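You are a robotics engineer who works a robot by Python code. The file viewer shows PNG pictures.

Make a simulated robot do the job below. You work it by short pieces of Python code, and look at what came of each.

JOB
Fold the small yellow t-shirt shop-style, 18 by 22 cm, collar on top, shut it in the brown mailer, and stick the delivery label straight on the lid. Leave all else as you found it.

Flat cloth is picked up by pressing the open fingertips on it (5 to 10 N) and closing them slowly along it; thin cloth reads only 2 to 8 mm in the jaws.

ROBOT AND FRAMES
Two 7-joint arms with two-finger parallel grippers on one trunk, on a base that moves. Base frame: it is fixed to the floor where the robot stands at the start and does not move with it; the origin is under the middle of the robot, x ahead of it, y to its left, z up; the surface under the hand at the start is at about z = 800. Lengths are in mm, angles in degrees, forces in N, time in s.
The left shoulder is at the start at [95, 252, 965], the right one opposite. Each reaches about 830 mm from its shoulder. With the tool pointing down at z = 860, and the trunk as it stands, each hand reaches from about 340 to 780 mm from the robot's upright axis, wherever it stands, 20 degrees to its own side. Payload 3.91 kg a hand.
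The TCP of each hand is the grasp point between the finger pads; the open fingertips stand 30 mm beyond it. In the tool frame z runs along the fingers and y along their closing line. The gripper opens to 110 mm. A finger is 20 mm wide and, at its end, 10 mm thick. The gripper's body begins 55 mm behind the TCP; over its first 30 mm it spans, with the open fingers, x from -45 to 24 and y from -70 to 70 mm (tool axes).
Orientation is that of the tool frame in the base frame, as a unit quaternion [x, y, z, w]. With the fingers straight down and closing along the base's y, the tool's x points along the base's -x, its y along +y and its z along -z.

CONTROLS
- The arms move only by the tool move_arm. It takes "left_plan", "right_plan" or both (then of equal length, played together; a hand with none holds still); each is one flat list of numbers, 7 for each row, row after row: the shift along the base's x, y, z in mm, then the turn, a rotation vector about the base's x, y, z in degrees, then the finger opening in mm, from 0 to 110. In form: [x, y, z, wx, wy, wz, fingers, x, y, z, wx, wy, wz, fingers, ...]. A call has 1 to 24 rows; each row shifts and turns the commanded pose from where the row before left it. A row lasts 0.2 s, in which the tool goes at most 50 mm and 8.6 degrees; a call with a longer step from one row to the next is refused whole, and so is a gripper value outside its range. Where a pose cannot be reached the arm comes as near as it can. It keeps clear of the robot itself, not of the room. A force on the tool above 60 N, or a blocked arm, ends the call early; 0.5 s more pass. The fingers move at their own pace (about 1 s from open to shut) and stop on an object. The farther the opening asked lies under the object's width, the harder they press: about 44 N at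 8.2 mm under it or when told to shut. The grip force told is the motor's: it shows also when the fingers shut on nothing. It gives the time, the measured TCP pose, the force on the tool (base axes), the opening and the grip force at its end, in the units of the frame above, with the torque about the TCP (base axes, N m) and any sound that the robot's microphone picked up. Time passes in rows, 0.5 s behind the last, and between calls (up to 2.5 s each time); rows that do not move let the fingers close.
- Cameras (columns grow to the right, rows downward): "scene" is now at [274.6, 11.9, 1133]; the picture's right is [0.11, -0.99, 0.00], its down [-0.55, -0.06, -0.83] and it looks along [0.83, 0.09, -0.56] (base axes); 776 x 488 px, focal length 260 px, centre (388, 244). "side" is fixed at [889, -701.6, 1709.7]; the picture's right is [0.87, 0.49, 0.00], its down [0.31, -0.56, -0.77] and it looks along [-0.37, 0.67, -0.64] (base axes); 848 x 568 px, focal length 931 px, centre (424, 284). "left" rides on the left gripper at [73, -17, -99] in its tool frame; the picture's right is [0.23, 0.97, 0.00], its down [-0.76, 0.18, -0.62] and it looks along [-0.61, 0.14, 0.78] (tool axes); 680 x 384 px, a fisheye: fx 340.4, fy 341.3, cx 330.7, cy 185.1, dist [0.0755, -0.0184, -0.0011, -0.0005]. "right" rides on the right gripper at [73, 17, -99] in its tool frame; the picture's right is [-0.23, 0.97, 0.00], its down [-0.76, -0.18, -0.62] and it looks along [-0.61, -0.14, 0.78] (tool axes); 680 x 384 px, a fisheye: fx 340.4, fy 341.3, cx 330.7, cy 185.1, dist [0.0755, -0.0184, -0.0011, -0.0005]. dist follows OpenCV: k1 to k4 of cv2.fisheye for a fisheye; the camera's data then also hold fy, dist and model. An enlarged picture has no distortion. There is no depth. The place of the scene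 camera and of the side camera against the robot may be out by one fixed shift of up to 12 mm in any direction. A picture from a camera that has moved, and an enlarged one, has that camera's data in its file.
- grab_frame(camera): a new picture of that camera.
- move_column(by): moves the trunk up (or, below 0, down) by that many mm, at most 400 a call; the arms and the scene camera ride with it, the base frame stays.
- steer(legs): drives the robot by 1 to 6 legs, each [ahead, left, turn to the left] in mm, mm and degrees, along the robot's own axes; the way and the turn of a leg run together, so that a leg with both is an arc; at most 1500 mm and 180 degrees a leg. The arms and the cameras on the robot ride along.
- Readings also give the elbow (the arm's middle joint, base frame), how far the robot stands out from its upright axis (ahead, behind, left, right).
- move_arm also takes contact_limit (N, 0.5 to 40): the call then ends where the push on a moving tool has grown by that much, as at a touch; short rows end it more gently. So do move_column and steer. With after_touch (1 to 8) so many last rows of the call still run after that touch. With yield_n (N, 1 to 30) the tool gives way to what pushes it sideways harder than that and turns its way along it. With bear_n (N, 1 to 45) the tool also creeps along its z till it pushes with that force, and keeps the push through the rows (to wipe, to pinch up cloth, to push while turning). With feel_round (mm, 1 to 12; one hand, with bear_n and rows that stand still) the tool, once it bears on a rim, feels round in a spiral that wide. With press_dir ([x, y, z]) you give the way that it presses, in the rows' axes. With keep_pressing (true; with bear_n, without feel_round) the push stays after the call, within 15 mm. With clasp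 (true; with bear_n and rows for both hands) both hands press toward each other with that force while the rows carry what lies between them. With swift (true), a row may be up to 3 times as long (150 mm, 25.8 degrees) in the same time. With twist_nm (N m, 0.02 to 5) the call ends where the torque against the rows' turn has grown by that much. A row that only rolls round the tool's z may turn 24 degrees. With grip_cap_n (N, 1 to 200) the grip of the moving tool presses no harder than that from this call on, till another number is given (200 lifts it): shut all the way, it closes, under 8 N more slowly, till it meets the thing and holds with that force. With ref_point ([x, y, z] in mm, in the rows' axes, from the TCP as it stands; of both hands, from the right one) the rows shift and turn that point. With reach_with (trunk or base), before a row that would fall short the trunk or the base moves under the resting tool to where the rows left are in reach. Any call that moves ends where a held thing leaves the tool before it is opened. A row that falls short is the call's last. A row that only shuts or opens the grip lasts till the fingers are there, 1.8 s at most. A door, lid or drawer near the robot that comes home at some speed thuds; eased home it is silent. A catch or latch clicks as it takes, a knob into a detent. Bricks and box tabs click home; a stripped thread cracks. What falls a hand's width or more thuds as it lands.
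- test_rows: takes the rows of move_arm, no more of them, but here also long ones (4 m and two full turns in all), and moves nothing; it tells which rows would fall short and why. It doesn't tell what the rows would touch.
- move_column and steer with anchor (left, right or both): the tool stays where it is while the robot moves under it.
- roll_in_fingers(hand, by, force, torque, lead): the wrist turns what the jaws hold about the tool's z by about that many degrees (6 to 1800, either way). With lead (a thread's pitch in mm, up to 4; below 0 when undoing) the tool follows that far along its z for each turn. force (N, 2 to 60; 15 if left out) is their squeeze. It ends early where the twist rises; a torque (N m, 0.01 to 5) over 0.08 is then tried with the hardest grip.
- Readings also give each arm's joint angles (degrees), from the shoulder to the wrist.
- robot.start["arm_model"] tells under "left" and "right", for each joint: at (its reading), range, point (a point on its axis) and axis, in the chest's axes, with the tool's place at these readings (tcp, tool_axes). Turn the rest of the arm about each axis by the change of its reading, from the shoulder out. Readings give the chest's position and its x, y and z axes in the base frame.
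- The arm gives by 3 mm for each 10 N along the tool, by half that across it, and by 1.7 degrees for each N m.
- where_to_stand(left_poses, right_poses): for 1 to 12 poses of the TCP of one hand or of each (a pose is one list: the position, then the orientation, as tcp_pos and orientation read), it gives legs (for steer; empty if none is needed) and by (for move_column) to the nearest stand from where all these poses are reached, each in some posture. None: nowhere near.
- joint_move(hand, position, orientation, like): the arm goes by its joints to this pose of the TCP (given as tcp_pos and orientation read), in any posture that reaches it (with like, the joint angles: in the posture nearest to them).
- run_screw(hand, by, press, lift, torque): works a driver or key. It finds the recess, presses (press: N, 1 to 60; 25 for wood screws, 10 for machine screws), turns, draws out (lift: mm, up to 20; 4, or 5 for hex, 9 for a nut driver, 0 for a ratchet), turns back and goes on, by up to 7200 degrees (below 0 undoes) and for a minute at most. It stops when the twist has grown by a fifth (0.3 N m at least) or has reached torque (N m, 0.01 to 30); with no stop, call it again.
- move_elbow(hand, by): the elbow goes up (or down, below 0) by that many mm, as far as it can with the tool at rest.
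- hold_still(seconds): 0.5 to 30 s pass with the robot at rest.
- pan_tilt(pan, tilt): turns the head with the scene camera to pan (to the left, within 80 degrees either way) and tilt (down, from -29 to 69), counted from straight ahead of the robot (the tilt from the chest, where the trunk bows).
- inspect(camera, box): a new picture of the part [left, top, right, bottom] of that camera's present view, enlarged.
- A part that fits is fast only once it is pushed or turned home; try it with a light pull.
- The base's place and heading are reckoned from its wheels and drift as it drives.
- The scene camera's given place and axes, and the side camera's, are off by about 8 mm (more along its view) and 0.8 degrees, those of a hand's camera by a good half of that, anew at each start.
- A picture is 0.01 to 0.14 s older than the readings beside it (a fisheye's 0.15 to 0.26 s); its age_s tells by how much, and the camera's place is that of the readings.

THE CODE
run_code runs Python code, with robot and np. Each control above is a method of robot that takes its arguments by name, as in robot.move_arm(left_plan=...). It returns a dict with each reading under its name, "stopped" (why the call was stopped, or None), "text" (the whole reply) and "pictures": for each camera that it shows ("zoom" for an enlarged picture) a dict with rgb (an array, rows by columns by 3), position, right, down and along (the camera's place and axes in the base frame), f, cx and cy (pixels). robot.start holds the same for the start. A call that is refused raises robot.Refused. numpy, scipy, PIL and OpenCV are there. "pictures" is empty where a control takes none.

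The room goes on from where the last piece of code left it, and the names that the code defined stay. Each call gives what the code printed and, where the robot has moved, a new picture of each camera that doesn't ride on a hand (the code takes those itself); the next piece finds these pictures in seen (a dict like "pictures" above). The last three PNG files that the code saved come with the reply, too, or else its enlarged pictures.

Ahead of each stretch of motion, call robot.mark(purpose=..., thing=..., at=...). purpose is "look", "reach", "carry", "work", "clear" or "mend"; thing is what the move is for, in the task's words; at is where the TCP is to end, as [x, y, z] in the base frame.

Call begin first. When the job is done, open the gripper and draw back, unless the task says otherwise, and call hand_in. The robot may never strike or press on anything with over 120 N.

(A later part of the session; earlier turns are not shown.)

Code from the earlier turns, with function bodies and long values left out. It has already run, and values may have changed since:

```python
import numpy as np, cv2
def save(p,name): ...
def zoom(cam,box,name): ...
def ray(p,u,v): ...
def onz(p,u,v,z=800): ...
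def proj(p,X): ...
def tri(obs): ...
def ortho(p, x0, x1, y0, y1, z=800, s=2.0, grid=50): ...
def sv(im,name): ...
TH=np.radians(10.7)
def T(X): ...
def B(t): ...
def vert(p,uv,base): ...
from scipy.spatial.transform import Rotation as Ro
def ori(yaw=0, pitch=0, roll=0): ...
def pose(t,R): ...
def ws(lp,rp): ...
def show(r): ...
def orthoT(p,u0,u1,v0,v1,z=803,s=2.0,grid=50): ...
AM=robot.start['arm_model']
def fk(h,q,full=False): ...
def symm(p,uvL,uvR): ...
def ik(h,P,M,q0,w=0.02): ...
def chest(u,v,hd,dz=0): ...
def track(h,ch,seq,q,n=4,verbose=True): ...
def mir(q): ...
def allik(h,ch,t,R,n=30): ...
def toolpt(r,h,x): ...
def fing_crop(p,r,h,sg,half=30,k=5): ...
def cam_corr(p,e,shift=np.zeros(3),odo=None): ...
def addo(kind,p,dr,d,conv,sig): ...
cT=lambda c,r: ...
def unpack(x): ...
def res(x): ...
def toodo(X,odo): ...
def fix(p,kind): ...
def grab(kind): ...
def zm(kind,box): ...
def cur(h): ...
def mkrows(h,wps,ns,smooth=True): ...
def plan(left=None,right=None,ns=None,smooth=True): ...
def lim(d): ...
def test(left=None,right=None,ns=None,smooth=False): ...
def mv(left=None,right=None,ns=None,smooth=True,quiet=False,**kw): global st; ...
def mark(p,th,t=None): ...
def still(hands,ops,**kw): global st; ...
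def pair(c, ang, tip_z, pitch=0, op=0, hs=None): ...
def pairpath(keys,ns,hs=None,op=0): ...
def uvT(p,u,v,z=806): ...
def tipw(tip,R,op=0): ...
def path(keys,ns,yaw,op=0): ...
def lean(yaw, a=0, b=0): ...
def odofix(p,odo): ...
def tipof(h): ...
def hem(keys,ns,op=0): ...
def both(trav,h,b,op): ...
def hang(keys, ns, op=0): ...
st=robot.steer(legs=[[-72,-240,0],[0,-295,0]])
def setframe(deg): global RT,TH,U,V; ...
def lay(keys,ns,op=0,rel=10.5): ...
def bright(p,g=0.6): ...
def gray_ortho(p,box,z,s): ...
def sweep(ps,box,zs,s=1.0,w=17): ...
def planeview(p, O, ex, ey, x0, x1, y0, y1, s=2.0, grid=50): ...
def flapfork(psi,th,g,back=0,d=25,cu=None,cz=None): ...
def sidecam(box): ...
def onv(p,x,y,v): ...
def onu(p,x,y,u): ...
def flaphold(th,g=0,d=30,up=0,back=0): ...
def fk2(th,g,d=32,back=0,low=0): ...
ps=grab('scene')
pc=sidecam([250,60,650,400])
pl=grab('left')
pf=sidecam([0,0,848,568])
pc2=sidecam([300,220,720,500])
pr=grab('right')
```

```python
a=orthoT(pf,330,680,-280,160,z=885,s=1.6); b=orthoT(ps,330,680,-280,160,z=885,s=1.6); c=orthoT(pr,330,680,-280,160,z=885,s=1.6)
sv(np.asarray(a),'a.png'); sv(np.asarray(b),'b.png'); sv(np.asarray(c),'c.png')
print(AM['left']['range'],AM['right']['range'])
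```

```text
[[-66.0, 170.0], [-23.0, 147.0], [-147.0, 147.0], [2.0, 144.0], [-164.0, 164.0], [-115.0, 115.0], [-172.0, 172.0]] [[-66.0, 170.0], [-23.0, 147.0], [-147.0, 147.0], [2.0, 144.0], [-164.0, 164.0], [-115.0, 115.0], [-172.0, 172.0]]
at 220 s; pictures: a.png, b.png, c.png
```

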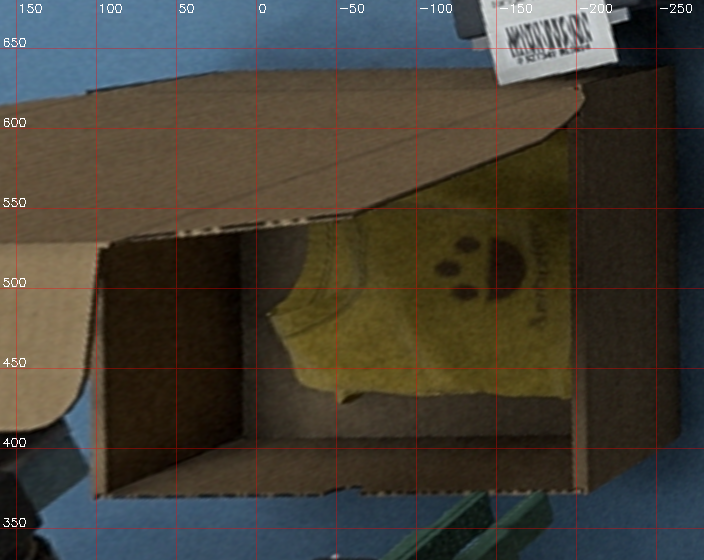

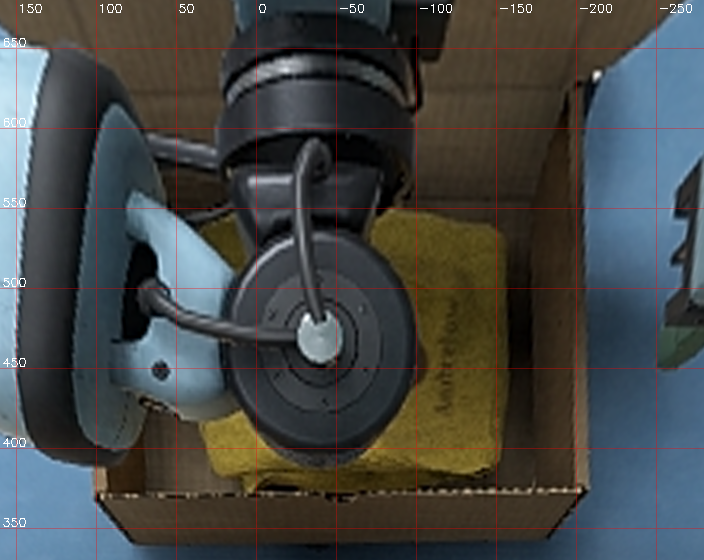

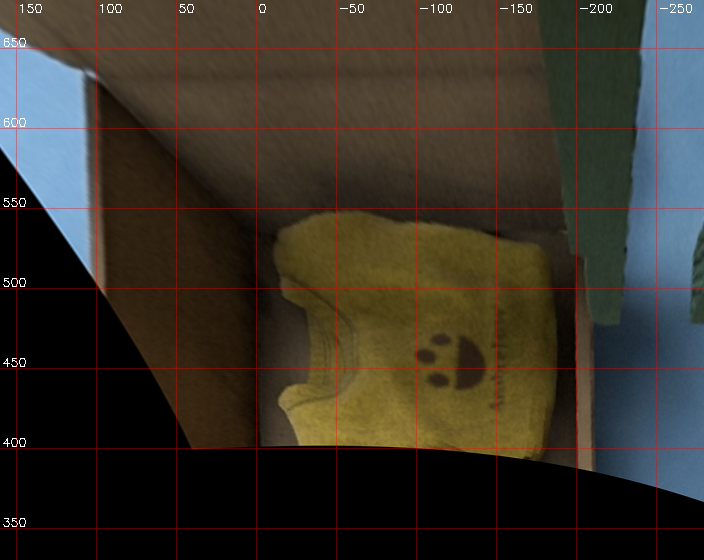

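```python
HZ=886.; VC=-51.0
def lidpt(s,al,ph,r,w,uh,off=0):
    a=np.radians(al); f=np.radians(ph)
    er=np.array([-np.cos(a),0,np.sin(a)]); ni=np.array([-np.sin(a),0,-np.cos(a)]); sv_=np.array([0,s,0.])
    wd=sv_*np.cos(f)+ni*np.sin(f); o=sv_*np.sin(f)-ni*np.cos(f)
    return np.array([uh,VC+s*142.5,HZ])+er*r+wd*w+o*off
def hori(s,beta,el=0):
    # fingers level (wrist raised by el), yawed outward by beta, closing level, camera below
    return Ro.from_euler('z',-s*beta,degrees=True)*lean(0,90-el,0)
R_=hori(1,30); print(T(R_.apply([0,0,1])),T(R_.apply([0,1,0])),T(R_.apply([1,0,0])))
ch=(np.array(st['chest position']),np.array(st['chest axes']).T)
for uh in (585,):
  for h,s in (('left',1),('right',-1)):
    seq=[]
    for al,ph,be,el in [(82,0,60,0),(82,30,55,0),(80,60,28,0),(78,80,10,0),(70,98,20,0),(55,100,35,5),(42,100,45,5),(30,100,50,5)]:
        R=hori(s,be,el); tip=lidpt(s,al,ph,185,47,uh); seq.append((tipw(tip,R)[0].round(),R))
    q0=np.array(st[h+'_joint angles'])
    p,R,_=cur(h)
    track(h,ch,[(p,R)]+seq,q0,n=4)
```

```text
[ 0.9 -0.5 -0. ] [0.5 0.9 0. ] [-0.  0. -1.]
l [ 521.5  -50.9 1123.1] q [85, 17, -89, 116, -49, -97, -8] err 0.0 0.0 elb [ 367.  257. 1040.]
l [ 544.  164. 1069.] q [80, 71, -72, 110, 8, 22, 67] err 0.0 0.0 elb [ 196.  498. 1121.]
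l [ 519.  157. 1066.] q [68, 74, -62, 119, 16, 13, 56] err 0.0 0.0 elb [ 173.  504. 1112.]
l [ 486.  129. 1061.] q [29, 53, -25, 140, -5, -33, 54] err 0.0 0.0 elb [132. 451. 980.]
l [ 472.  105. 1057.] q [32, 36, -37, 143, -28, -59, 53] err 6.5 0.4 elb [150. 373. 914.]
l [ 450.   95. 1044.] q [42, 53, -53, 143, -33, -53, 74] err 13.3 1.0 elb [170. 442. 984.]
l [ 416.  100. 1014.] q [46, 69, -62, 143, -38, -35, 91] err 14.0 1.3 elb [ 151.  493. 1057.]
l [395. 104. 978.] q [38, 73, -59, 141, -56, -23, 106] err 0.0 0.0 elb [ 126.  504. 1072.]
l [382. 106. 941.] q [27, 71, -52, 135, -84, -16, 129] err 0.0 0.0 elb [ 108.  500. 1056.]
r [ 403.1 -233.8 1004. ] q [118, 47, -96, 135, -102, 85, -93] err 0.0 0.0 elb [ 309. -537. 1210.]
r [ 544. -266. 1069.] q [109, 67, -108, 109, -142, -25, -139] err 0.0 0.0 elb [ 217. -607. 1169.]
r [ 519. -259. 1066.] q [91, 71, -88, 118, -135, -14, -150] err 0.0 0.0 elb [ 188. -617. 1137.]
r [ 486. -231. 1061.] q [25, 33, -16, 139, -163, 38, -161] err 0.0 0.0 elb [ 110. -484.  903.]
r [ 472. -207. 1057.] q [21, 17, -8, 143, -163, 49, -171] err 40.5 11.2 elb [  90. -405.  866.]
r [ 450. -197. 1044.] q [17, 21, -13, 143, -163, 42, -171] err 23.7 6.4 elb [  69. -423.  870.]
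r [ 416. -202. 1014.] q [13, 36, -19, 143, -162, 32, -166] err 9.5 0.8 elb [  51. -499.  909.]
r [ 395. -206.  978.] q [11, 51, -24, 140, -157, 16, -164] err 0.0 0.0 elb [  47. -560.  964.]
r [ 382. -208.  941.] q [12, 57, -31, 135, -157, 4, -165] err 0.0 0.0 elb [  53. -580.  988.]
at 220 s; pictures: none, as the robot has not moved
```

```python
print(chest(15.9,-58.7,0.7,0)[0],st['chest position'])
for dz,uh in ((0,600),(65,595)):
  ch2=chest(15.9,-58.7,0.7,dz); print('dz',dz,'uh',uh)
  for h,s in (('left',1),('right',-1)):
    seq=[]
    for al,ph,be,el in [(82,0,60,0),(82,30,55,0),(80,60,28,0),(78,80,12,0),(70,98,22,0),(55,100,35,0),(42,100,45,0),(30,100,48,3)]:
        R=hori(s,be,el); tip=lidpt(s,al,ph,185,47,uh); seq.append((tipw(tip,R)[0].round(),R))
    q0=np.array([80,71,-72,110,8,22,67 if s>0 else 50])
    track(h,ch2,seq,q0,n=4)
```

```text
[  59.4  -47.6 1191.7] [61.4, -45.7, 1192.1]
dz 0 uh 600
l [ 559.  164. 1069.] q [82, 69, -74, 106, 6, 24, 69] err 0.0 0.0 elb [ 206.  491. 1120.]
l [ 534.  157. 1066.] q [71, 72, -65, 116, 13, 14, 60] err 0.0 0.0 elb [ 183.  499. 1111.]
l [ 501.  129. 1061.] q [35, 55, -29, 137, -6, -32, 59] err 0.0 0.0 elb [147. 454. 991.]
l [ 487.  106. 1057.] q [34, 38, -35, 142, -23, -57, 53] err 0.0 0.0 elb [154. 381. 921.]
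l [ 465.   96. 1044.] q [30, 45, -34, 143, -19, -45, 56] err 0.5 0.0 elb [133. 413. 942.]
l [ 431.  101. 1011.] q [18, 54, -29, 141, -21, -24, 63] err 0.0 0.0 elb [ 88. 453. 976.]
l [410. 105. 975.] q [10, 56, -23, 136, -23, -5, 64] err 0.0 0.0 elb [ 61. 461. 986.]
l [397. 106. 940.] q [7, 56, -25, 133, -24, 0, 63] err 0.0 0.0 elb [ 53. 463. 989.]
r [ 559. -266. 1069.] q [88, 65, -80, 106, 9, 22, 66] err 0.0 0.0 elb [ 213. -603. 1121.]
r [ 534. -259. 1066.] q [77, 67, -70, 115, 14, 11, 59] err 0.0 0.0 elb [ 190. -610. 1106.]
r [ 501. -231. 1061.] q [43, 52, -39, 136, -8, -35, 60] err 0.0 0.0 elb [ 159. -565.  989.]
r [ 487. -208. 1057.] q [40, 36, -43, 140, -25, -59, 55] err 0.0 0.0 elb [ 169. -493.  925.]
r [ 465. -198. 1044.] q [37, 43, -43, 141, -21, -48, 58] err 0.0 0.0 elb [ 148. -524.  942.]
r [ 431. -203. 1011.] q [28, 53, -39, 140, -23, -27, 65] err 0.0 0.0 elb [ 104. -566.  972.]
r [ 410. -207.  975.] q [20, 55, -34, 135, -26, -9, 67] err 0.0 0.0 elb [  75. -575.  980.]
r [ 397. -208.  940.] q [17, 56, -35, 132, -28, -4, 66] err 0.0 0.0 elb [  64. -577.  981.]
dz 65 uh 595
l [ 554.  164. 1069.] q [69, 64, -72, 99, 10, 28, 59] err 0.0 0.0 elb [ 202.  478. 1152.]
l [ 529.  157. 1066.] q [59, 67, -63, 108, 16, 19, 49] err 0.0 0.0 elb [ 176.  486. 1141.]
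l [ 496.  129. 1061.] q [18, 42, -21, 129, 0, -22, 39] err 0.0 0.0 elb [ 92. 405. 994.]
l [ 482.  106. 1057.] q [12, 20, -21, 133, -21, -36, 35] err 0.0 0.0 elb [ 59. 298. 932.]
l [ 460.   96. 1044.] q [10, 29, -22, 134, -15, -28, 37] err 0.0 0.0 elb [ 49. 346. 952.]
l [ 426.  101. 1011.] q [4, 41, -22, 131, -9, -11, 40] err 0.0 0.0 elb [ 31. 404. 992.]
l [405. 105. 975.] q [3, 48, -25, 125, -8, 4, 41] err 0.0 0.0 elb [  33.  432. 1017.]
l [392. 106. 940.] q [3, 50, -28, 121, -8, 8, 41] err 0.0 0.0 elb [  34.  438. 1023.]
r [ 554. -266. 1069.] q [74, 60, -78, 98, 12, 26, 57] err 0.0 0.0 elb [ 207. -589. 1152.]
r [ 529. -259. 1066.] q [64, 63, -68, 108, 17, 17, 48] err 0.0 0.0 elb [ 181. -596. 1136.]
r [ 496. -231. 1061.] q [23, 40, -28, 128, -3, -24, 40] err 0.0 0.0 elb [  99. -514.  989.]
r [ 482. -208. 1057.] q [16, 20, -27, 131, -25, -38, 37] err 0.0 0.0 elb [  67. -411.  931.]
r [ 460. -198. 1044.] q [14, 28, -29, 132, -18, -30, 39] err 0.0 0.0 elb [  58. -457.  949.]
r [ 426. -203. 1011.] q [10, 40, -29, 130, -12, -13, 42] err 0.0 0.0 elb [  39. -515.  984.]
r [ 405. -207.  975.] q [9, 46, -32, 124, -11, 2, 44] err 0.0 0.0 elb [  38. -542. 1007.]
r [ 392. -208.  940.] q [9, 48, -35, 120, -11, 6, 43] err 0.0 0.0 elb [  37. -547. 1013.]
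at 220 s; pictures: none, as the robot has not moved
```

```python
def hori(s,beta,el=0):
    # fingers level (wrist raised by el), yawed outward by beta, closing level, camera on top
    return Ro.from_euler('z',-s*beta,degrees=True)*lean(0,90-el,0)*Ro.from_euler('z',180,degrees=True)
def slerp(R0,R1,f): return Ro.from_rotvec((R1*R0.inv()).as_rotvec()*f)*R0
pL,RL,_=cur('left'); RL1=hori(1,62,0)
print(np.degrees((RL1*RL.inv()).magnitude()))
Rw=lean(0,10,0)
Lw=[tipw([486,-35,1108],RL,58), tipw([478,70,1075],slerp(RL,RL1,0.45),52), tipw([530,222,1005],RL1,45)]
Rr=[tipw([420,-215,950],Rw,30), tipw([432,-203,903],Rw,32), tipw([435,-203,858],Rw,32)]
print(lim(plan(Lw,Rr,[4,7,9])))
r=test(Lw,Rr,[4,7,9],True)
track('left',ch,[(pL,RL)]+[(w[0],w[1]) for w in Lw],np.array(st['left_joint angles']))
ch2=chest(15.9,-58.7,0.7,65)
for h,s in (('left',1),('right',-1)):
    seq=[]
    for al,ph,be,el in [(82,0,60,0),(82,30,55,0),(80,60,28,0),(78,80,12,0),(70,98,22,0),(55,100,35,0),(42,100,45,0),(30,100,48,3)]:
        R=hori(s,be,el); tip=lidpt(s,al,ph,185,47,595); seq.append((tipw(tip,R)[0].round(),R))
    track(h,ch2,seq,np.array([80,71,-72,110,8,22,-120]),n=4)
```

```text
96.5748407788507
{'left_plan': (np.float64(23.0), np.float64(6.2), 20), 'right_plan': (np.float64(8.9), np.float64(1.0), 20)}
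every row is in reach
l [ 521.5  -50.9 1123.1] q [85, 17, -89, 116, -49, -97, -8] err 0.0 0.0 elb [ 367.  257. 1040.]
l [ 458.2  -35.  1096.7] q [56, 16, -74, 125, -69, -82, -23] err 0.0 0.0 elb [268. 255. 921.]
l [ 455.2   85.  1062.5] q [60, 60, -77, 133, -80, -50, -12] err 0.0 0.0 elb [ 203.  464. 1037.]
l [ 515.9  248.5 1005. ] q [100, 77, -109, 101, -155, -44, 47] err 0.0 0.0 elb [ 175.  511. 1156.]
l [ 554.  164. 1069.] q [69, 64, -72, 99, 10, 28, -121] err 0.0 0.0 elb [ 202.  478. 1152.]
l [ 529.  157. 1066.] q [53, 65, -56, 108, 6, 18, -122] err 0.0 0.0 elb [ 170.  483. 1129.]
l [ 496.  129. 1061.] q [23, 49, -30, 129, -18, -23, -118] err 0.0 0.0 elb [ 111.  434. 1025.]
l [ 482.  106. 1057.] q [23, 38, -38, 133, -36, -47, -116] err 0.0 0.0 elb [114. 383. 981.]
l [ 460.   96. 1044.] q [23, 46, -41, 134, -37, -38, -108] err 0.0 0.0 elb [ 109.  419. 1009.]
l [ 426.  101. 1011.] q [12, 52, -34, 131, -49, -17, -95] err 0.0 0.0 elb [  68.  442. 1028.]
l [405. 105. 975.] q [1, 44, -20, 125, -55, 7, -94] err 0.0 0.0 elb [  19.  415. 1003.]
l [392. 106. 940.] q [-2, 42, -19, 121, -56, 13, -96] err 0.0 0.0 elb [  6. 408. 999.]
r [ 554. -266. 1069.] q [72, 60, -74, 98, 8, 26, -119] err 0.0 0.0 elb [ 204. -588. 1145.]
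r [ 529. -259. 1066.] q [58, 61, -60, 108, 3, 16, -119] err 0.0 0.0 elb [ 174. -593. 1120.]
r [ 496. -231. 1061.] q [30, 48, -38, 128, -21, -26, -115] err 0.0 0.0 elb [ 122. -547. 1024.]
r [ 482. -208. 1057.] q [30, 37, -45, 131, -37, -50, -115] err 0.0 0.0 elb [ 127. -495.  981.]
r [ 460. -198. 1044.] q [30, 44, -49, 132, -38, -41, -107] err 0.0 0.0 elb [ 122. -529. 1007.]
r [ 426. -203. 1011.] q [22, 51, -45, 130, -48, -21, -94] err 0.0 0.0 elb [  84. -558. 1026.]
r [ 405. -207.  975.] q [8, 44, -29, 124, -57, 3, -91] err 0.0 0.0 elb [  31. -534. 1001.]
r [ 392. -208.  940.] q [4, 42, -27, 120, -59, 10, -93] err 0.0 0.0 elb [  15. -525.  994.]
at 220 s; pictures: scene, side
```

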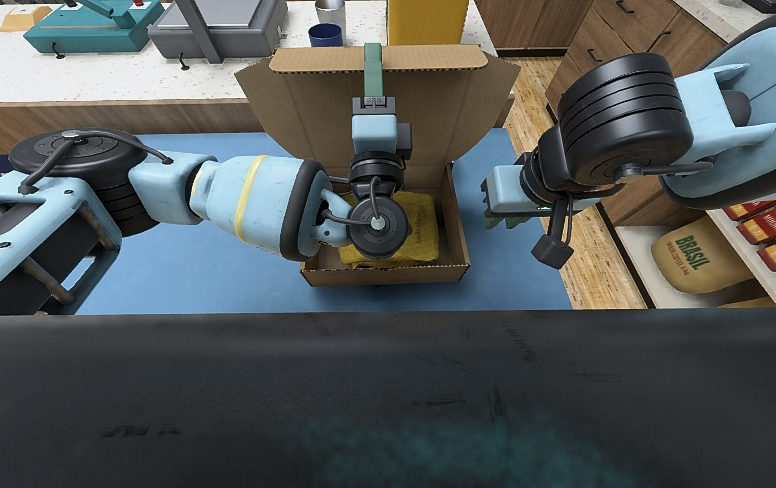

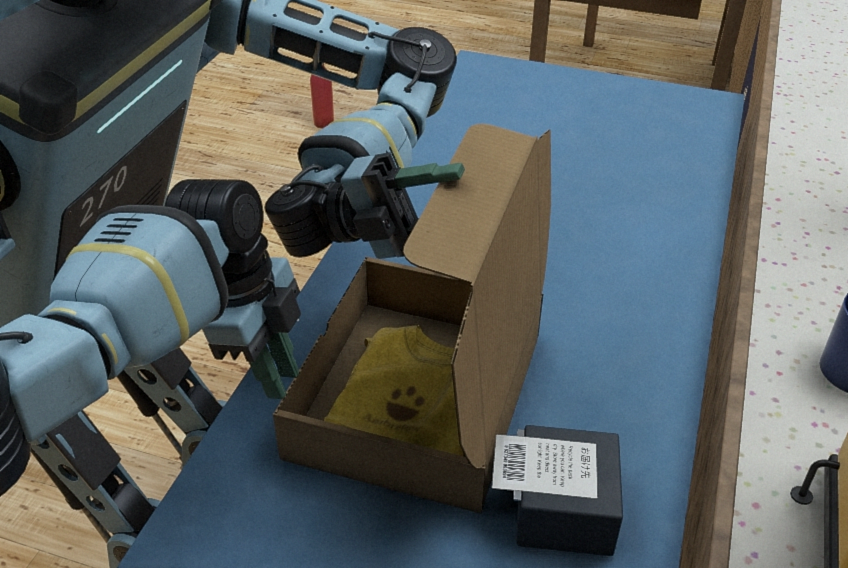

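```python
RL1=hori(1,45,0)
Lw=[tipw([486,-35,1108],RL,58), tipw([478,75,1075],slerp(RL,RL1,0.45),54), tipw([555,222,1005],RL1,50)]
Rr=[tipw([420,-215,950],Rw,30), tipw([432,-203,903],Rw,32), tipw([435,-203,858],Rw,32)]
r=test(Lw,Rr,[4,6,8],True)
if 'every row' in r['text']:
    mark('mend','brown mailer',Rr[-1][0])
    mv(left=Lw,right=Rr,ns=[4,6,8])
    pr=grab('right'); save(pr,'a.png'); pl=grab('left'); save(pl,'b.png'); pc=sidecam([250,60,650,400]); save(pc,'c.png')
```

```text
every row is in reach
L tcp(T) [ 534.3  243.1 1004.6] z [0.71, -0.71, 0.0] y [-0.71, -0.71, 0.01] F [-0.5 -0.3  0.5] open 52.0 grip 0.0 q [113.2, 77.2, -124.8, 110.2, -117.0, -32.2, 12.6] elb [ 175.8  511.2 1169. ]
R tcp(T) [ 430.1 -203.5  887.7] z [0.17, -0.0, -0.98] y [0.0, 1.0, -0.0] F [ 0.  -0.3  0.3] open 30.8 grip 0.0 q [103.6, 38.6, -101.3, 121.6, -114.4, 78.7, -94.0] elb [ 336.8 -499.1 1138.1]
t 224.2 base(T) [ 15.9 -58.7] hd 0.7 chest [  50.4  -58.1 1190.9] [0.9101, 0.1851, -0.3707] trunk [-443.0, 71.0] out [560.0, 280.0, 640.0, 510.0] stopped: None
{"left joints allow a turn about the tool's z of": [190.0, -160.0], "right joints allow a turn about the tool's z of": [290.0, -80.0], 'stops so far': 1}
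at 224 s; pictures: scene, side, a.png, b.png, c.png
```

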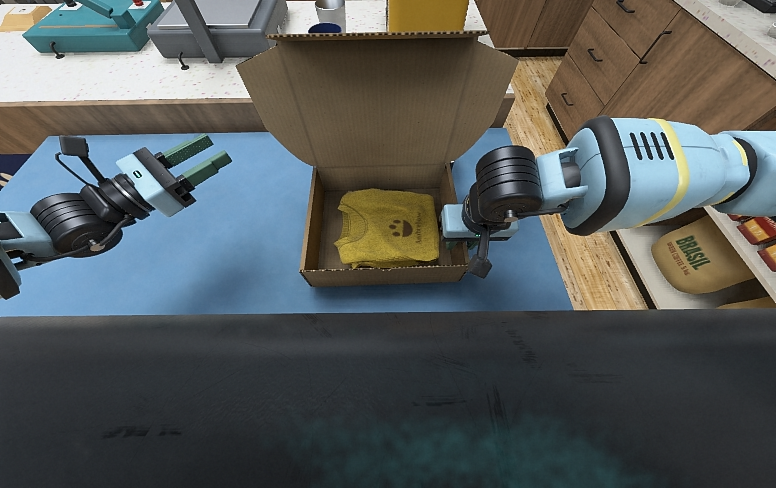

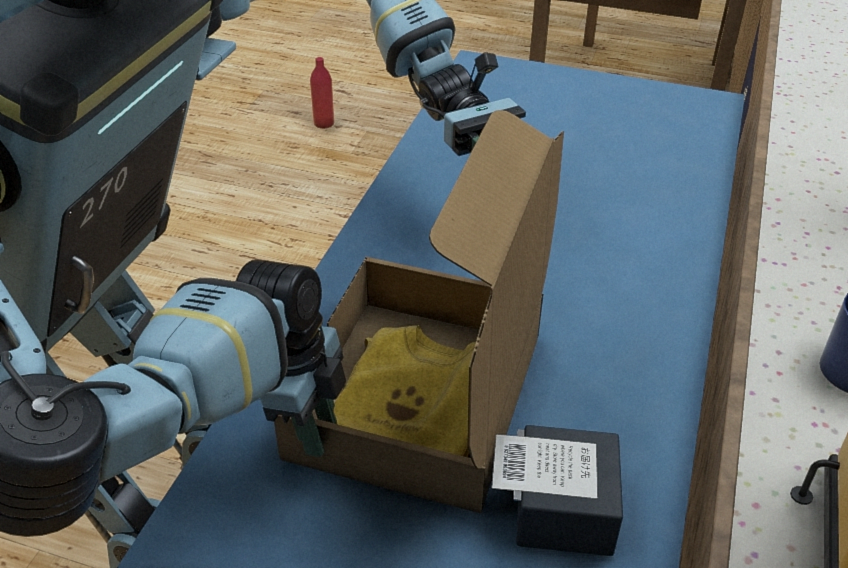

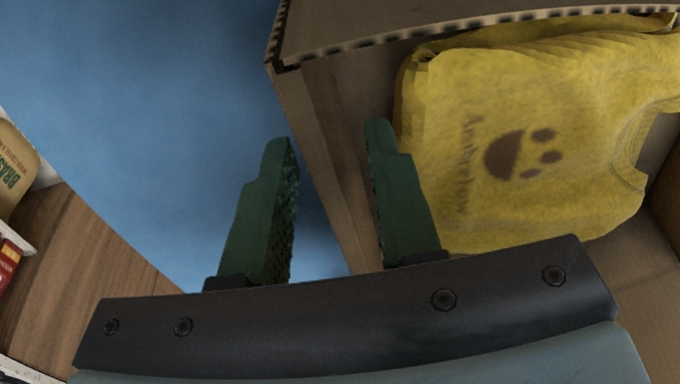

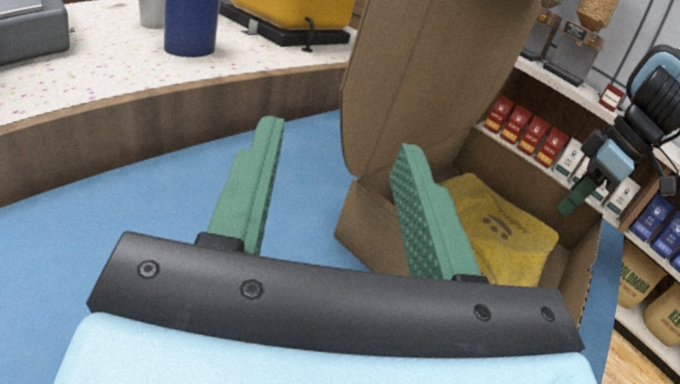

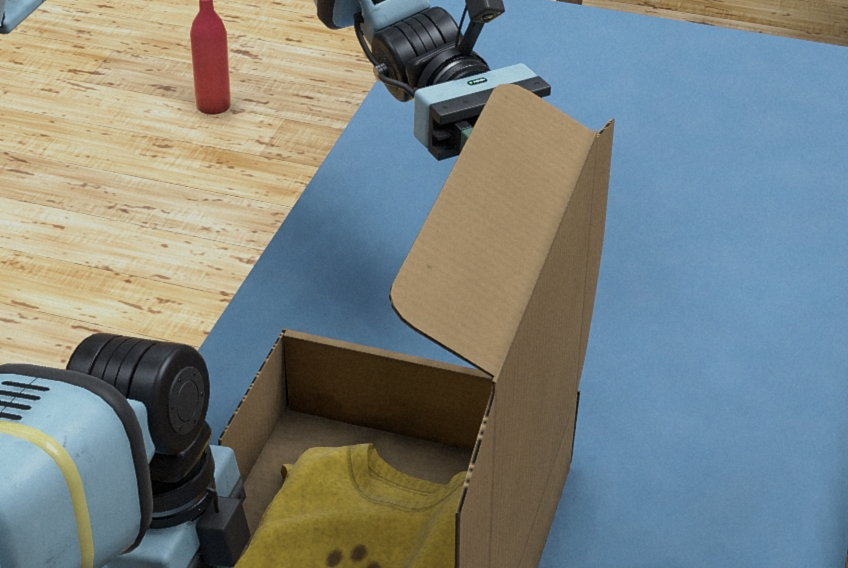

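```python
still(['right'],[0],grip_cap_n=22)
p,R,_=cur('right')
mark('mend','brown mailer',p+[-32,0,0])
mv(right=[(p+[-32,0,0],R,0)],ns=[4])
ps=grab('scene'); pf=sidecam([0,0,848,568])
sv(np.asarray(orthoT(ps,310,660,-280,160,z=885,s=1.6)),'a.png'); sv(np.asarray(orthoT(pf,310,660,-280,160,z=885,s=1.6)),'b.png')
```

```text
L tcp(T) [ 534.2  243.1 1004.8] z [0.71, -0.71, 0.0] y [-0.71, -0.71, 0.01] F [-0.5 -0.3  0.5] open 52.0 grip 0.1 q [113.2, 77.3, -124.8, 110.3, -116.8, -32.2, 12.5] elb [ 175.8  511.2 1169. ]
R tcp(T) [ 430.  -203.3  887.7] z [0.17, -0.0, -0.98] y [-0.0, 1.0, -0.0] F [-0.2 -0.2  0.3] open 9.4 grip 18.0 q [103.6, 38.6, -101.3, 121.6, -114.4, 78.7, -94.2] elb [ 336.8 -499.1 1138.1]
t 225.3 base(T) [ 15.9 -58.7] hd 0.7 chest [  50.5  -57.9 1190.9] [0.9101, 0.185, -0.3708] trunk [-443.0, 71.0] out [560.0, 280.0, 640.0, 510.0] stopped: None
{'left_mean force': [-0.41, -0.48, 0.51], 'right_mean force': [0.05, -0.26, 0.19], "right joints allow a turn about the tool's z of": [290.0, -80.0], 'stops so far': 1}
L tcp(T) [ 534.3  243.  1004.8] z [0.71, -0.71, 0.0] y [-0.71, -0.71, 0.0] F [-0.5 -0.4  0.6] open 52.0 grip 0.0 q [113.2, 77.3, -124.8, 110.3, -116.8, -32.2, 12.5] elb [ 175.8  511.2 1169. ]
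R tcp(T) [ 398.1 -203.4  887.3] z [0.17, -0.0, -0.99] y [0.0, 1.0, -0.0] F [ 0.9 -0.4 -0.1] open 9.2 grip 28.3 q [102.7, 39.6, -101.9, 127.6, -116.6, 80.6, -88.9] elb [ 332.2 -504.4 1134. ]
t 226.5 base(T) [ 15.9 -58.7] hd 0.7 chest [  50.5  -57.9 1190.9] [0.9101, 0.185, -0.3708] trunk [-443.0, 71.0] out [560.0, 280.0, 640.0, 510.0] stopped: None
{"right joints allow a turn about the tool's z of": [280.0, -100.0], 'stops so far': 1}
at 227 s; pictures: scene, side, a.png, b.png
```

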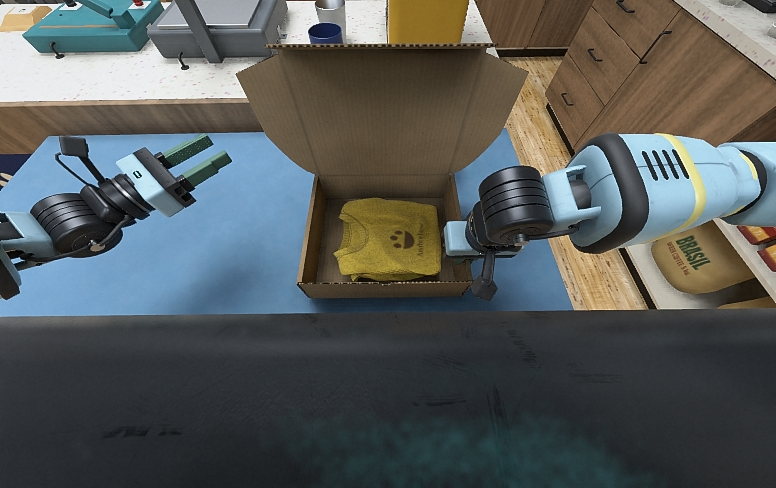

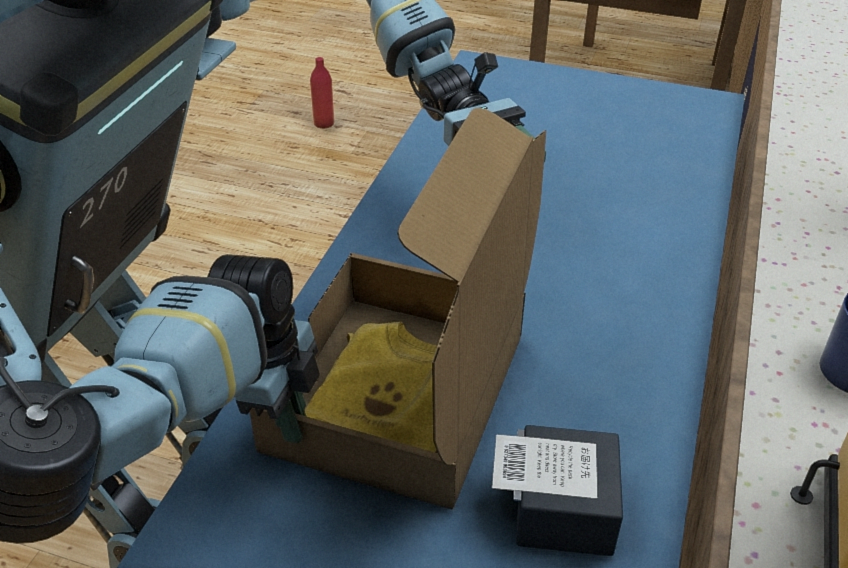

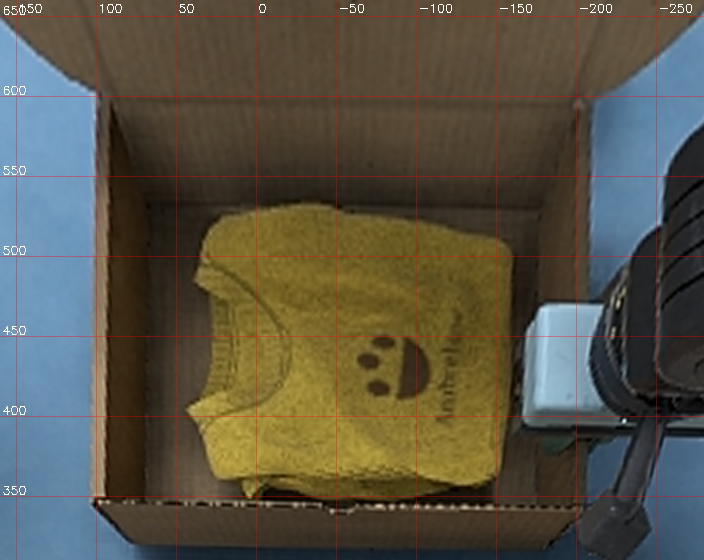

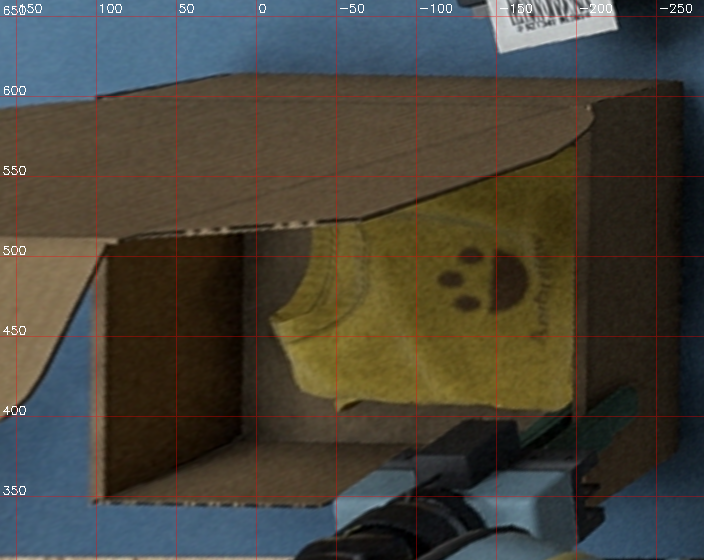

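```python
p,R,_=cur('right')
mark('clear','brown mailer',p+[0,0,65])
still(['right'],[30])
st=robot.move_column(by=65); show(st)
ps=grab('scene'); pf=sidecam([0,0,848,568]); pl=grab('left')
z1=zm('scene',[210,20,560,240]); save(z1,'a.png'); z2=sidecam([350,90,620,330]); save(z2,'b.png'); save(pl,'c.png')
```

```text
L tcp(T) [ 534.3  243.  1004.8] z [0.71, -0.71, 0.0] y [-0.71, -0.71, 0.0] F [-0.5 -0.5  0.4] open 52.0 grip 0.0 q [113.2, 77.3, -124.8, 110.3, -116.8, -32.2, 12.5] elb [ 175.8  511.2 1169. ]
R tcp(T) [ 397.8 -203.4  887.2] z [0.17, -0.0, -0.99] y [0.0, 1.0, -0.0] F [ 0.2 -0.4  0. ] open 30.1 grip 0.0 q [102.6, 39.6, -101.9, 127.7, -116.6, 80.6, -88.9] elb [ 332.2 -504.4 1134. ]
t 227.1 base(T) [ 15.9 -58.7] hd 0.7 chest [  50.5  -57.9 1190.9] [0.9101, 0.185, -0.3709] trunk [-443.0, 71.0] out [560.0, 280.0, 640.0, 510.0] stopped: None
{'left_mean force': [-0.39, -0.49, 0.5], 'right_mean force': [0.44, -0.25, 0.13], "right joints allow a turn about the tool's z of": [280.0, -100.0], 'stops so far': 1}
L tcp(T) [ 535.1  242.6 1067.1] z [0.71, -0.71, 0.0] y [-0.71, -0.71, 0.01] F [-0.3 -0.3  1. ] open 52.0 grip 0.0 q [71.5, 72.6, -90.4, 101.1, -132.5, -27.0, 26.4] elb [ 150.1  501.6 1196.8]
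R tcp(T) [ 397.5 -202.5  950.7] z [0.17, -0.0, -0.99] y [0.0, 1.0, -0.0] F [ 0.2 -0.6  0.3] open 30.1 grip 0.0 q [82.0, 38.7, -93.0, 119.0, -117.6, 83.5, -98.2] elb [ 286.7 -498.2 1175. ]
t 228.5 base(T) [ 15.9 -58.7] hd 0.7 chest [   7.3  -57.1 1258.5] [0.9693, 0.1971, -0.147] trunk [-508.0, 6.0] out [560.0, 280.0, 630.0, 500.0] stopped: None
{'stops so far': 1}
at 228 s; pictures: scene, side, a.png, b.png, c.png
```

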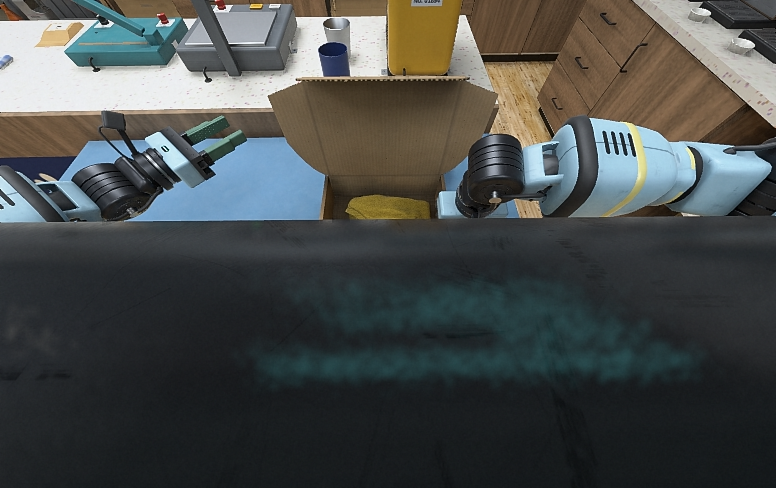

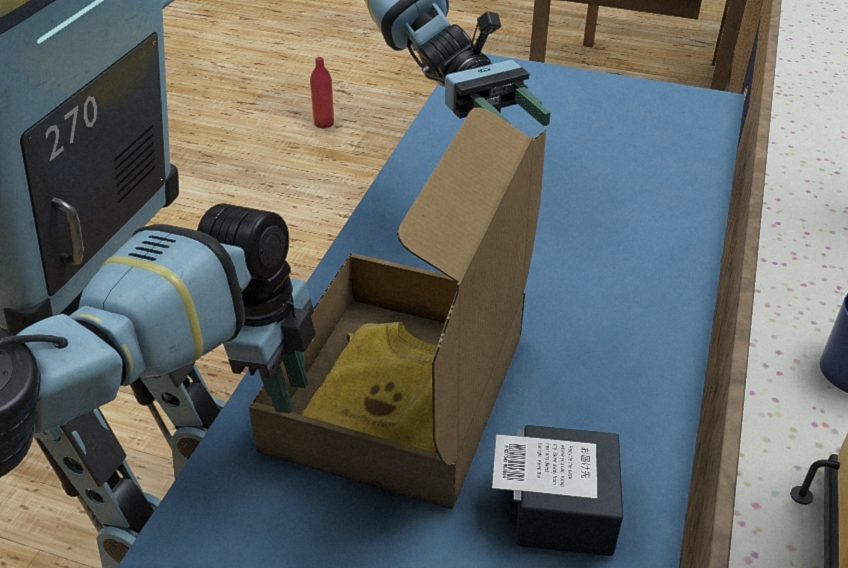

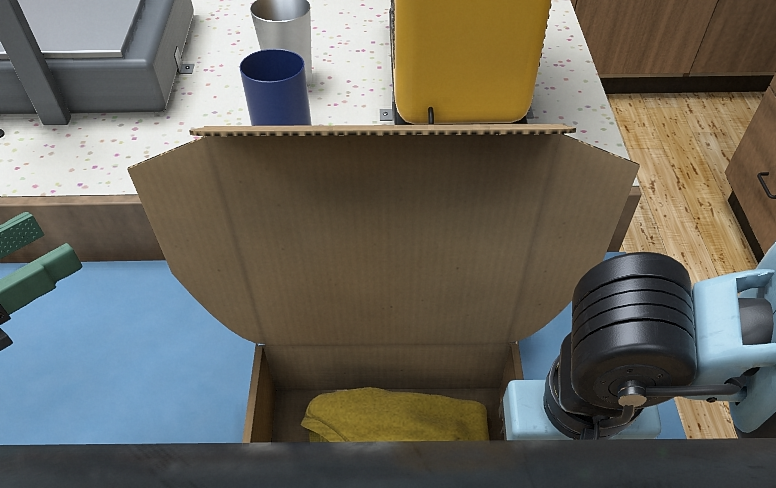

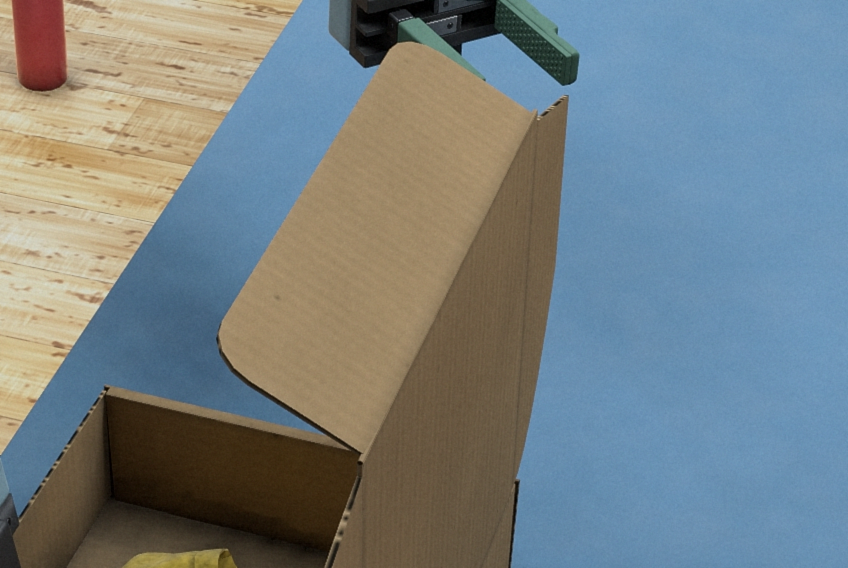

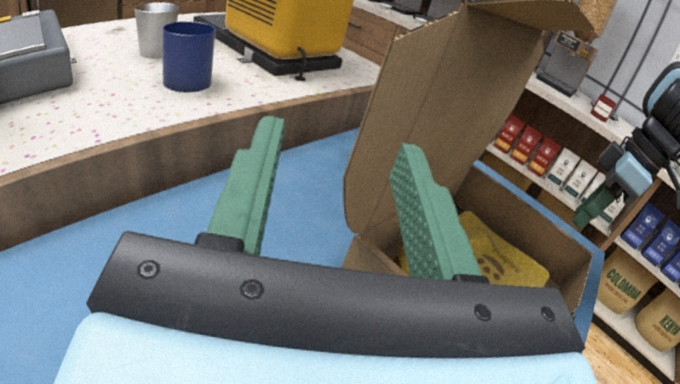

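```python
for nm,o in [('L wing corner',[(z1,128,167),(z2,568,96),(pl,394,38)]),('R wing corner',[(z1,639,165),(z2,337,541)]),('L top',[(z1,203,136),(z2,536,113)]),('R top',[(z1,566,133),(z2,361,455)]),('L knee',[(z1,171,272),(z2,554,276)])]:
    X,e=tri(o); print(nm,T(X),e)
print(T(onz(z1,260,344,886)),T(onz(z1,515,342,886)))
print(T(z1['position']))
al=86.
im=planeview(z1,[596,-54,886],[0,-1,0],[-np.cos(np.radians(al)),0,np.sin(np.radians(al))],-240,240,-20,280,s=1.8,grid=20); sv(np.asarray(im),'a.png')
```

```text
L wing corner [ 590.9  156.  1106.5] [3.3, 3.8, 3.9]
R wing corner [ 578.2 -250.4 1121.8] [18.1, 18.1]
L top [ 589.6   89.7 1130.3] [2.0, 2.0]
R top [ 582.6 -196.8 1134.4] [4.6, 4.6]
L knee [598.1 161.4 988.3] [2.2, 2.2]
[598.1  93.7 886. ] [ 593.6 -206.   886. ]
[ 112.7  -52.4 1394.8]
at 228 s; pictures: a.png
```

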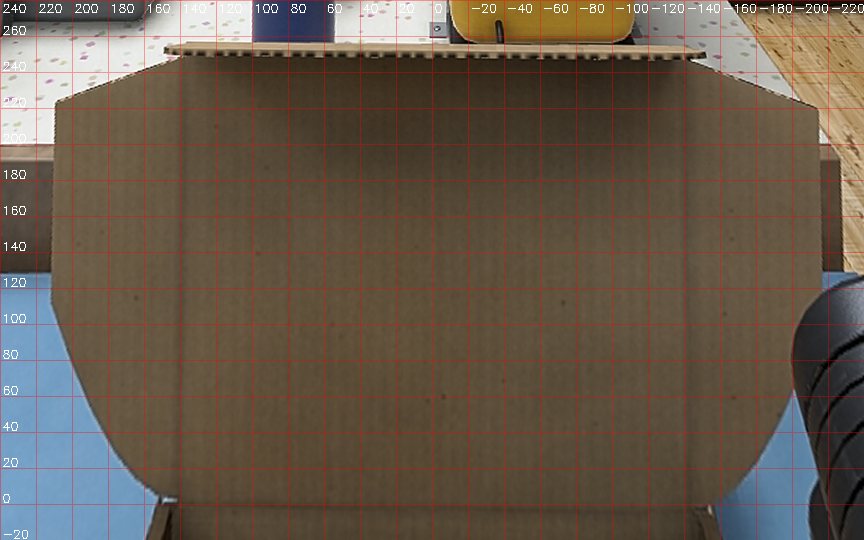

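```python
VC=-54.5; UH={1:598.,-1:594.5}; RC=185; WC=46
def cdir(s,be): b=np.radians(be); return np.array([np.sin(b),s*np.cos(b),0])   # from inner to outer finger
def wfork(s,al,ph,be,g,mode,el=0,r=None,w=None):
    r=r or RC; w=w or WC; R=hori(s,be,el)
    if mode=='mid': tip=lidpt(s,al,ph,r,w,UH[s])
    elif mode=='in': tip=lidpt(s,al,ph,r,w,UH[s],-1.5)+cdir(s,be)*g/2
    else: tip=lidpt(s,al,ph,r,w,UH[s],1.5)-cdir(s,be)*g/2
    return tipw(tip,R,g)
pR,RR,_=cur('right'); RR1=hori(-1,45)
print(np.degrees((RR1*RR.inv()).magnitude()))
ent={s:wfork(s,88,0,45,50,'mid',w=60) for s in(1,-1)}
rest=lambda s:[wfork(s,88,43,45,50,'mid'),wfork(s,87,68,20,50,'mid'),wfork(s,85,85,20,20,'out'),wfork(s,80,100,20,28,'out'),wfork(s,65,100,25,34,'out'),wfork(s,48,100,33,40,'out'),wfork(s,32,100,42,46,'out')]
Rr=[tipw([440,-275,975],slerp(RR,RR1,0.3),38),tipw([530,-335,1050],slerp(RR,RR1,0.75),48),tipw([586,-305,1071],RR1,50),ent[-1]]
pL,RL,_=cur('left')
Lw=[(pL,RL,52),(pL,RL,52),tipw([590,200,1071],RL1,50),ent[1]]
r=test(Lw+rest(1),Rr+rest(-1))
ch2=(np.array(st['chest position']),np.array(st['chest axes']).T)
track('left',ch2,[(pL,RL)]+[(w[0].round(),w[1]) for w in Lw[2:]+rest(1)],np.array(st['left_joint angles']))
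track('right',ch2,[(pR,RR)]+[(w[0].round(),w[1]) for w in Rr+rest(-1)],np.array(st['right_joint angles']))
```

```text
151.54020627272428
every row is in reach
l [ 535.1  242.6 1067.1] q [74, 73, -94, 101, -130, -28, 25] err 0.0 0.0 elb [ 152.  501. 1201.]
l [ 569.  221. 1071.] q [82, 66, -101, 96, -125, -27, 22] err 0.0 0.0 elb [ 189.  485. 1205.]
l [ 570.  169. 1071.] q [78, 62, -95, 100, -113, -21, 8] err 0.0 0.0 elb [ 205.  472. 1189.]
l [ 539.  143. 1070.] q [70, 63, -87, 108, -98, -18, -11] err 0.0 0.0 elb [ 191.  476. 1172.]
l [ 518.  115. 1069.] q [70, 56, -94, 123, -39, -53, -73] err 0.0 0.0 elb [ 220.  451. 1155.]
l [ 505.   94. 1066.] q [65, 53, -89, 124, -38, -55, -78] err 0.0 0.0 elb [ 221.  441. 1134.]
l [ 488.   79. 1060.] q [61, 52, -87, 126, -39, -57, -81] err 0.0 0.0 elb [ 218.  434. 1116.]
l [ 444.   79. 1034.] q [53, 55, -87, 129, -49, -53, -78] err 0.0 0.0 elb [ 187.  448. 1103.]
l [404.  81. 993.] q [45, 59, -87, 127, -65, -45, -68] err 0.0 0.0 elb [ 154.  461. 1096.]
l [379.  84. 945.] q [40, 60, -87, 120, -87, -38, -49] err 0.0 0.0 elb [ 138.  465. 1090.]
r [ 397.5 -202.5  950.7] q [84, 38, -96, 119, -117, 82, -97] err 0.0 0.0 elb [ 290. -497. 1184.]
r [ 438. -290. 1001.] q [79, 61, -81, 109, -82, 61, -107] err 0.0 0.0 elb [ 196. -589. 1197.]
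r [ 518. -361. 1058.] q [58, 66, -61, 91, -30, 44, -110] err 0.0 0.0 elb [ 148. -606. 1164.]
r [ 565. -326. 1071.] q [44, 58, -47, 96, -13, 17, -104] err 0.0 0.0 elb [ 149. -581. 1106.]
r [ 567. -278. 1071.] q [46, 54, -51, 99, -18, 10, -101] err 0.0 0.0 elb [ 166. -566. 1096.]
r [ 535. -252. 1070.] q [42, 54, -50, 107, -21, 4, -100] err 0.0 0.0 elb [ 152. -569. 1089.]
r [ 514. -224. 1069.] q [36, 46, -51, 122, -29, -38, -104] err 0.0 0.0 elb [ 150. -534. 1043.]
r [ 501. -203. 1066.] q [37, 44, -55, 123, -32, -42, -103] err 0.0 0.0 elb [ 155. -526. 1038.]
r [ 485. -188. 1060.] q [36, 43, -58, 125, -35, -45, -103] err 0.0 0.0 elb [ 155. -521. 1033.]
r [ 441. -188. 1034.] q [30, 48, -59, 128, -44, -41, -96] err 0.0 0.0 elb [ 122. -540. 1035.]
r [ 401. -190.  993.] q [21, 51, -58, 127, -60, -29, -83] err 0.0 0.0 elb [  83. -555. 1037.]
r [ 376. -193.  945.] q [18, 54, -60, 119, -94, -22, -50] err 0.0 0.0 elb [  70. -562. 1043.]
at 228 s; pictures: scene, side
```

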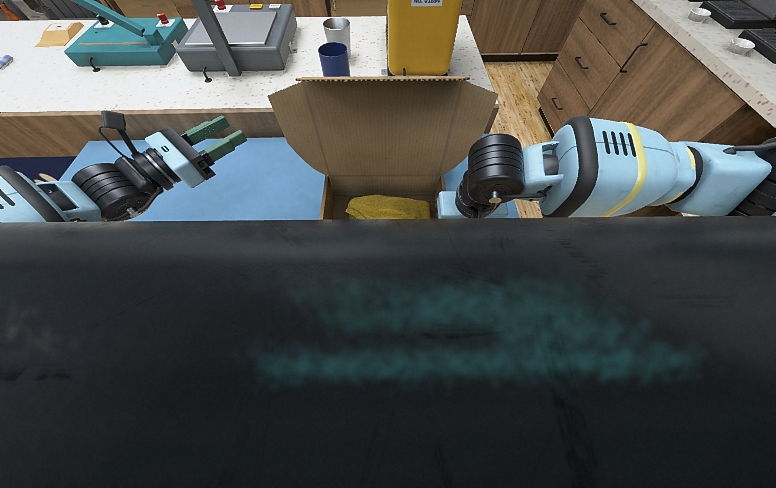

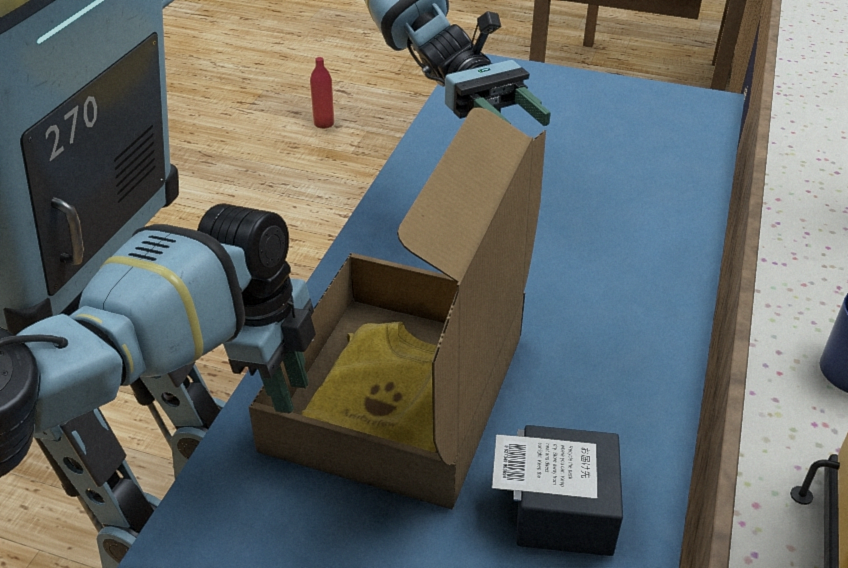

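```python
Lw=[tipw([563,218,1069],RL1,52),tipw([578,212,1070],RL1,52),tipw([590,196,1071],RL1,50),ent[1]]
ns=[6,9,5,4]
print(lim(plan(Lw,Rr,ns)))
r=test(Lw,Rr,ns,True)
if 'every row' in r['text']:
    mark('reach','mailer lid wings',ent[-1][0])
    mv(left=Lw,right=Rr,ns=ns)
    pr=grab('right'); save(pr,'a.png'); pl=grab('left'); save(pl,'b.png'); z1=zm('scene',[210,20,560,240]); save(z1,'c.png')
```

```text
{'left_plan': (np.float64(15.5), np.float64(0.1), 24), 'right_plan': (np.float64(20.2), np.float64(7.6), 24)}
every row is in reach
L tcp(T) [ 569.5  170.1 1074.3] z [0.71, -0.71, -0.0] y [-0.71, -0.71, -0.0] F [-0.4 -0.3  0.5] open 49.0 grip 0.0 q [67.5, 62.2, -81.3, 100.3, -124.1, -16.3, 15.6] elb [ 193.   472.6 1166. ]
R tcp(T) [ 567.3 -279.  1072.8] z [0.71, 0.71, -0.0] y [0.71, -0.71, 0.0] F [-0.6 -0.1 -0.8] open 49.0 grip 0.0 q [47.7, 54.3, -53.1, 99.2, -11.4, 10.0, -106.8] elb [ 167.9 -568.3 1102. ]
t 234.3 base(T) [ 15.9 -58.7] hd 0.7 chest [   6.8  -57.2 1258.2] [0.9695, 0.1971, -0.1458] trunk [-508.0, 6.0] out [600.0, 280.0, 600.0, 590.0] stopped: None
{"left joints allow a turn about the tool's z of": [220.0, -170.0], "right joints allow a turn about the tool's z of": [350.0, -110.0], 'stops so far': 1}
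at 234 s; pictures: scene, side, a.png, b.png, c.png
```

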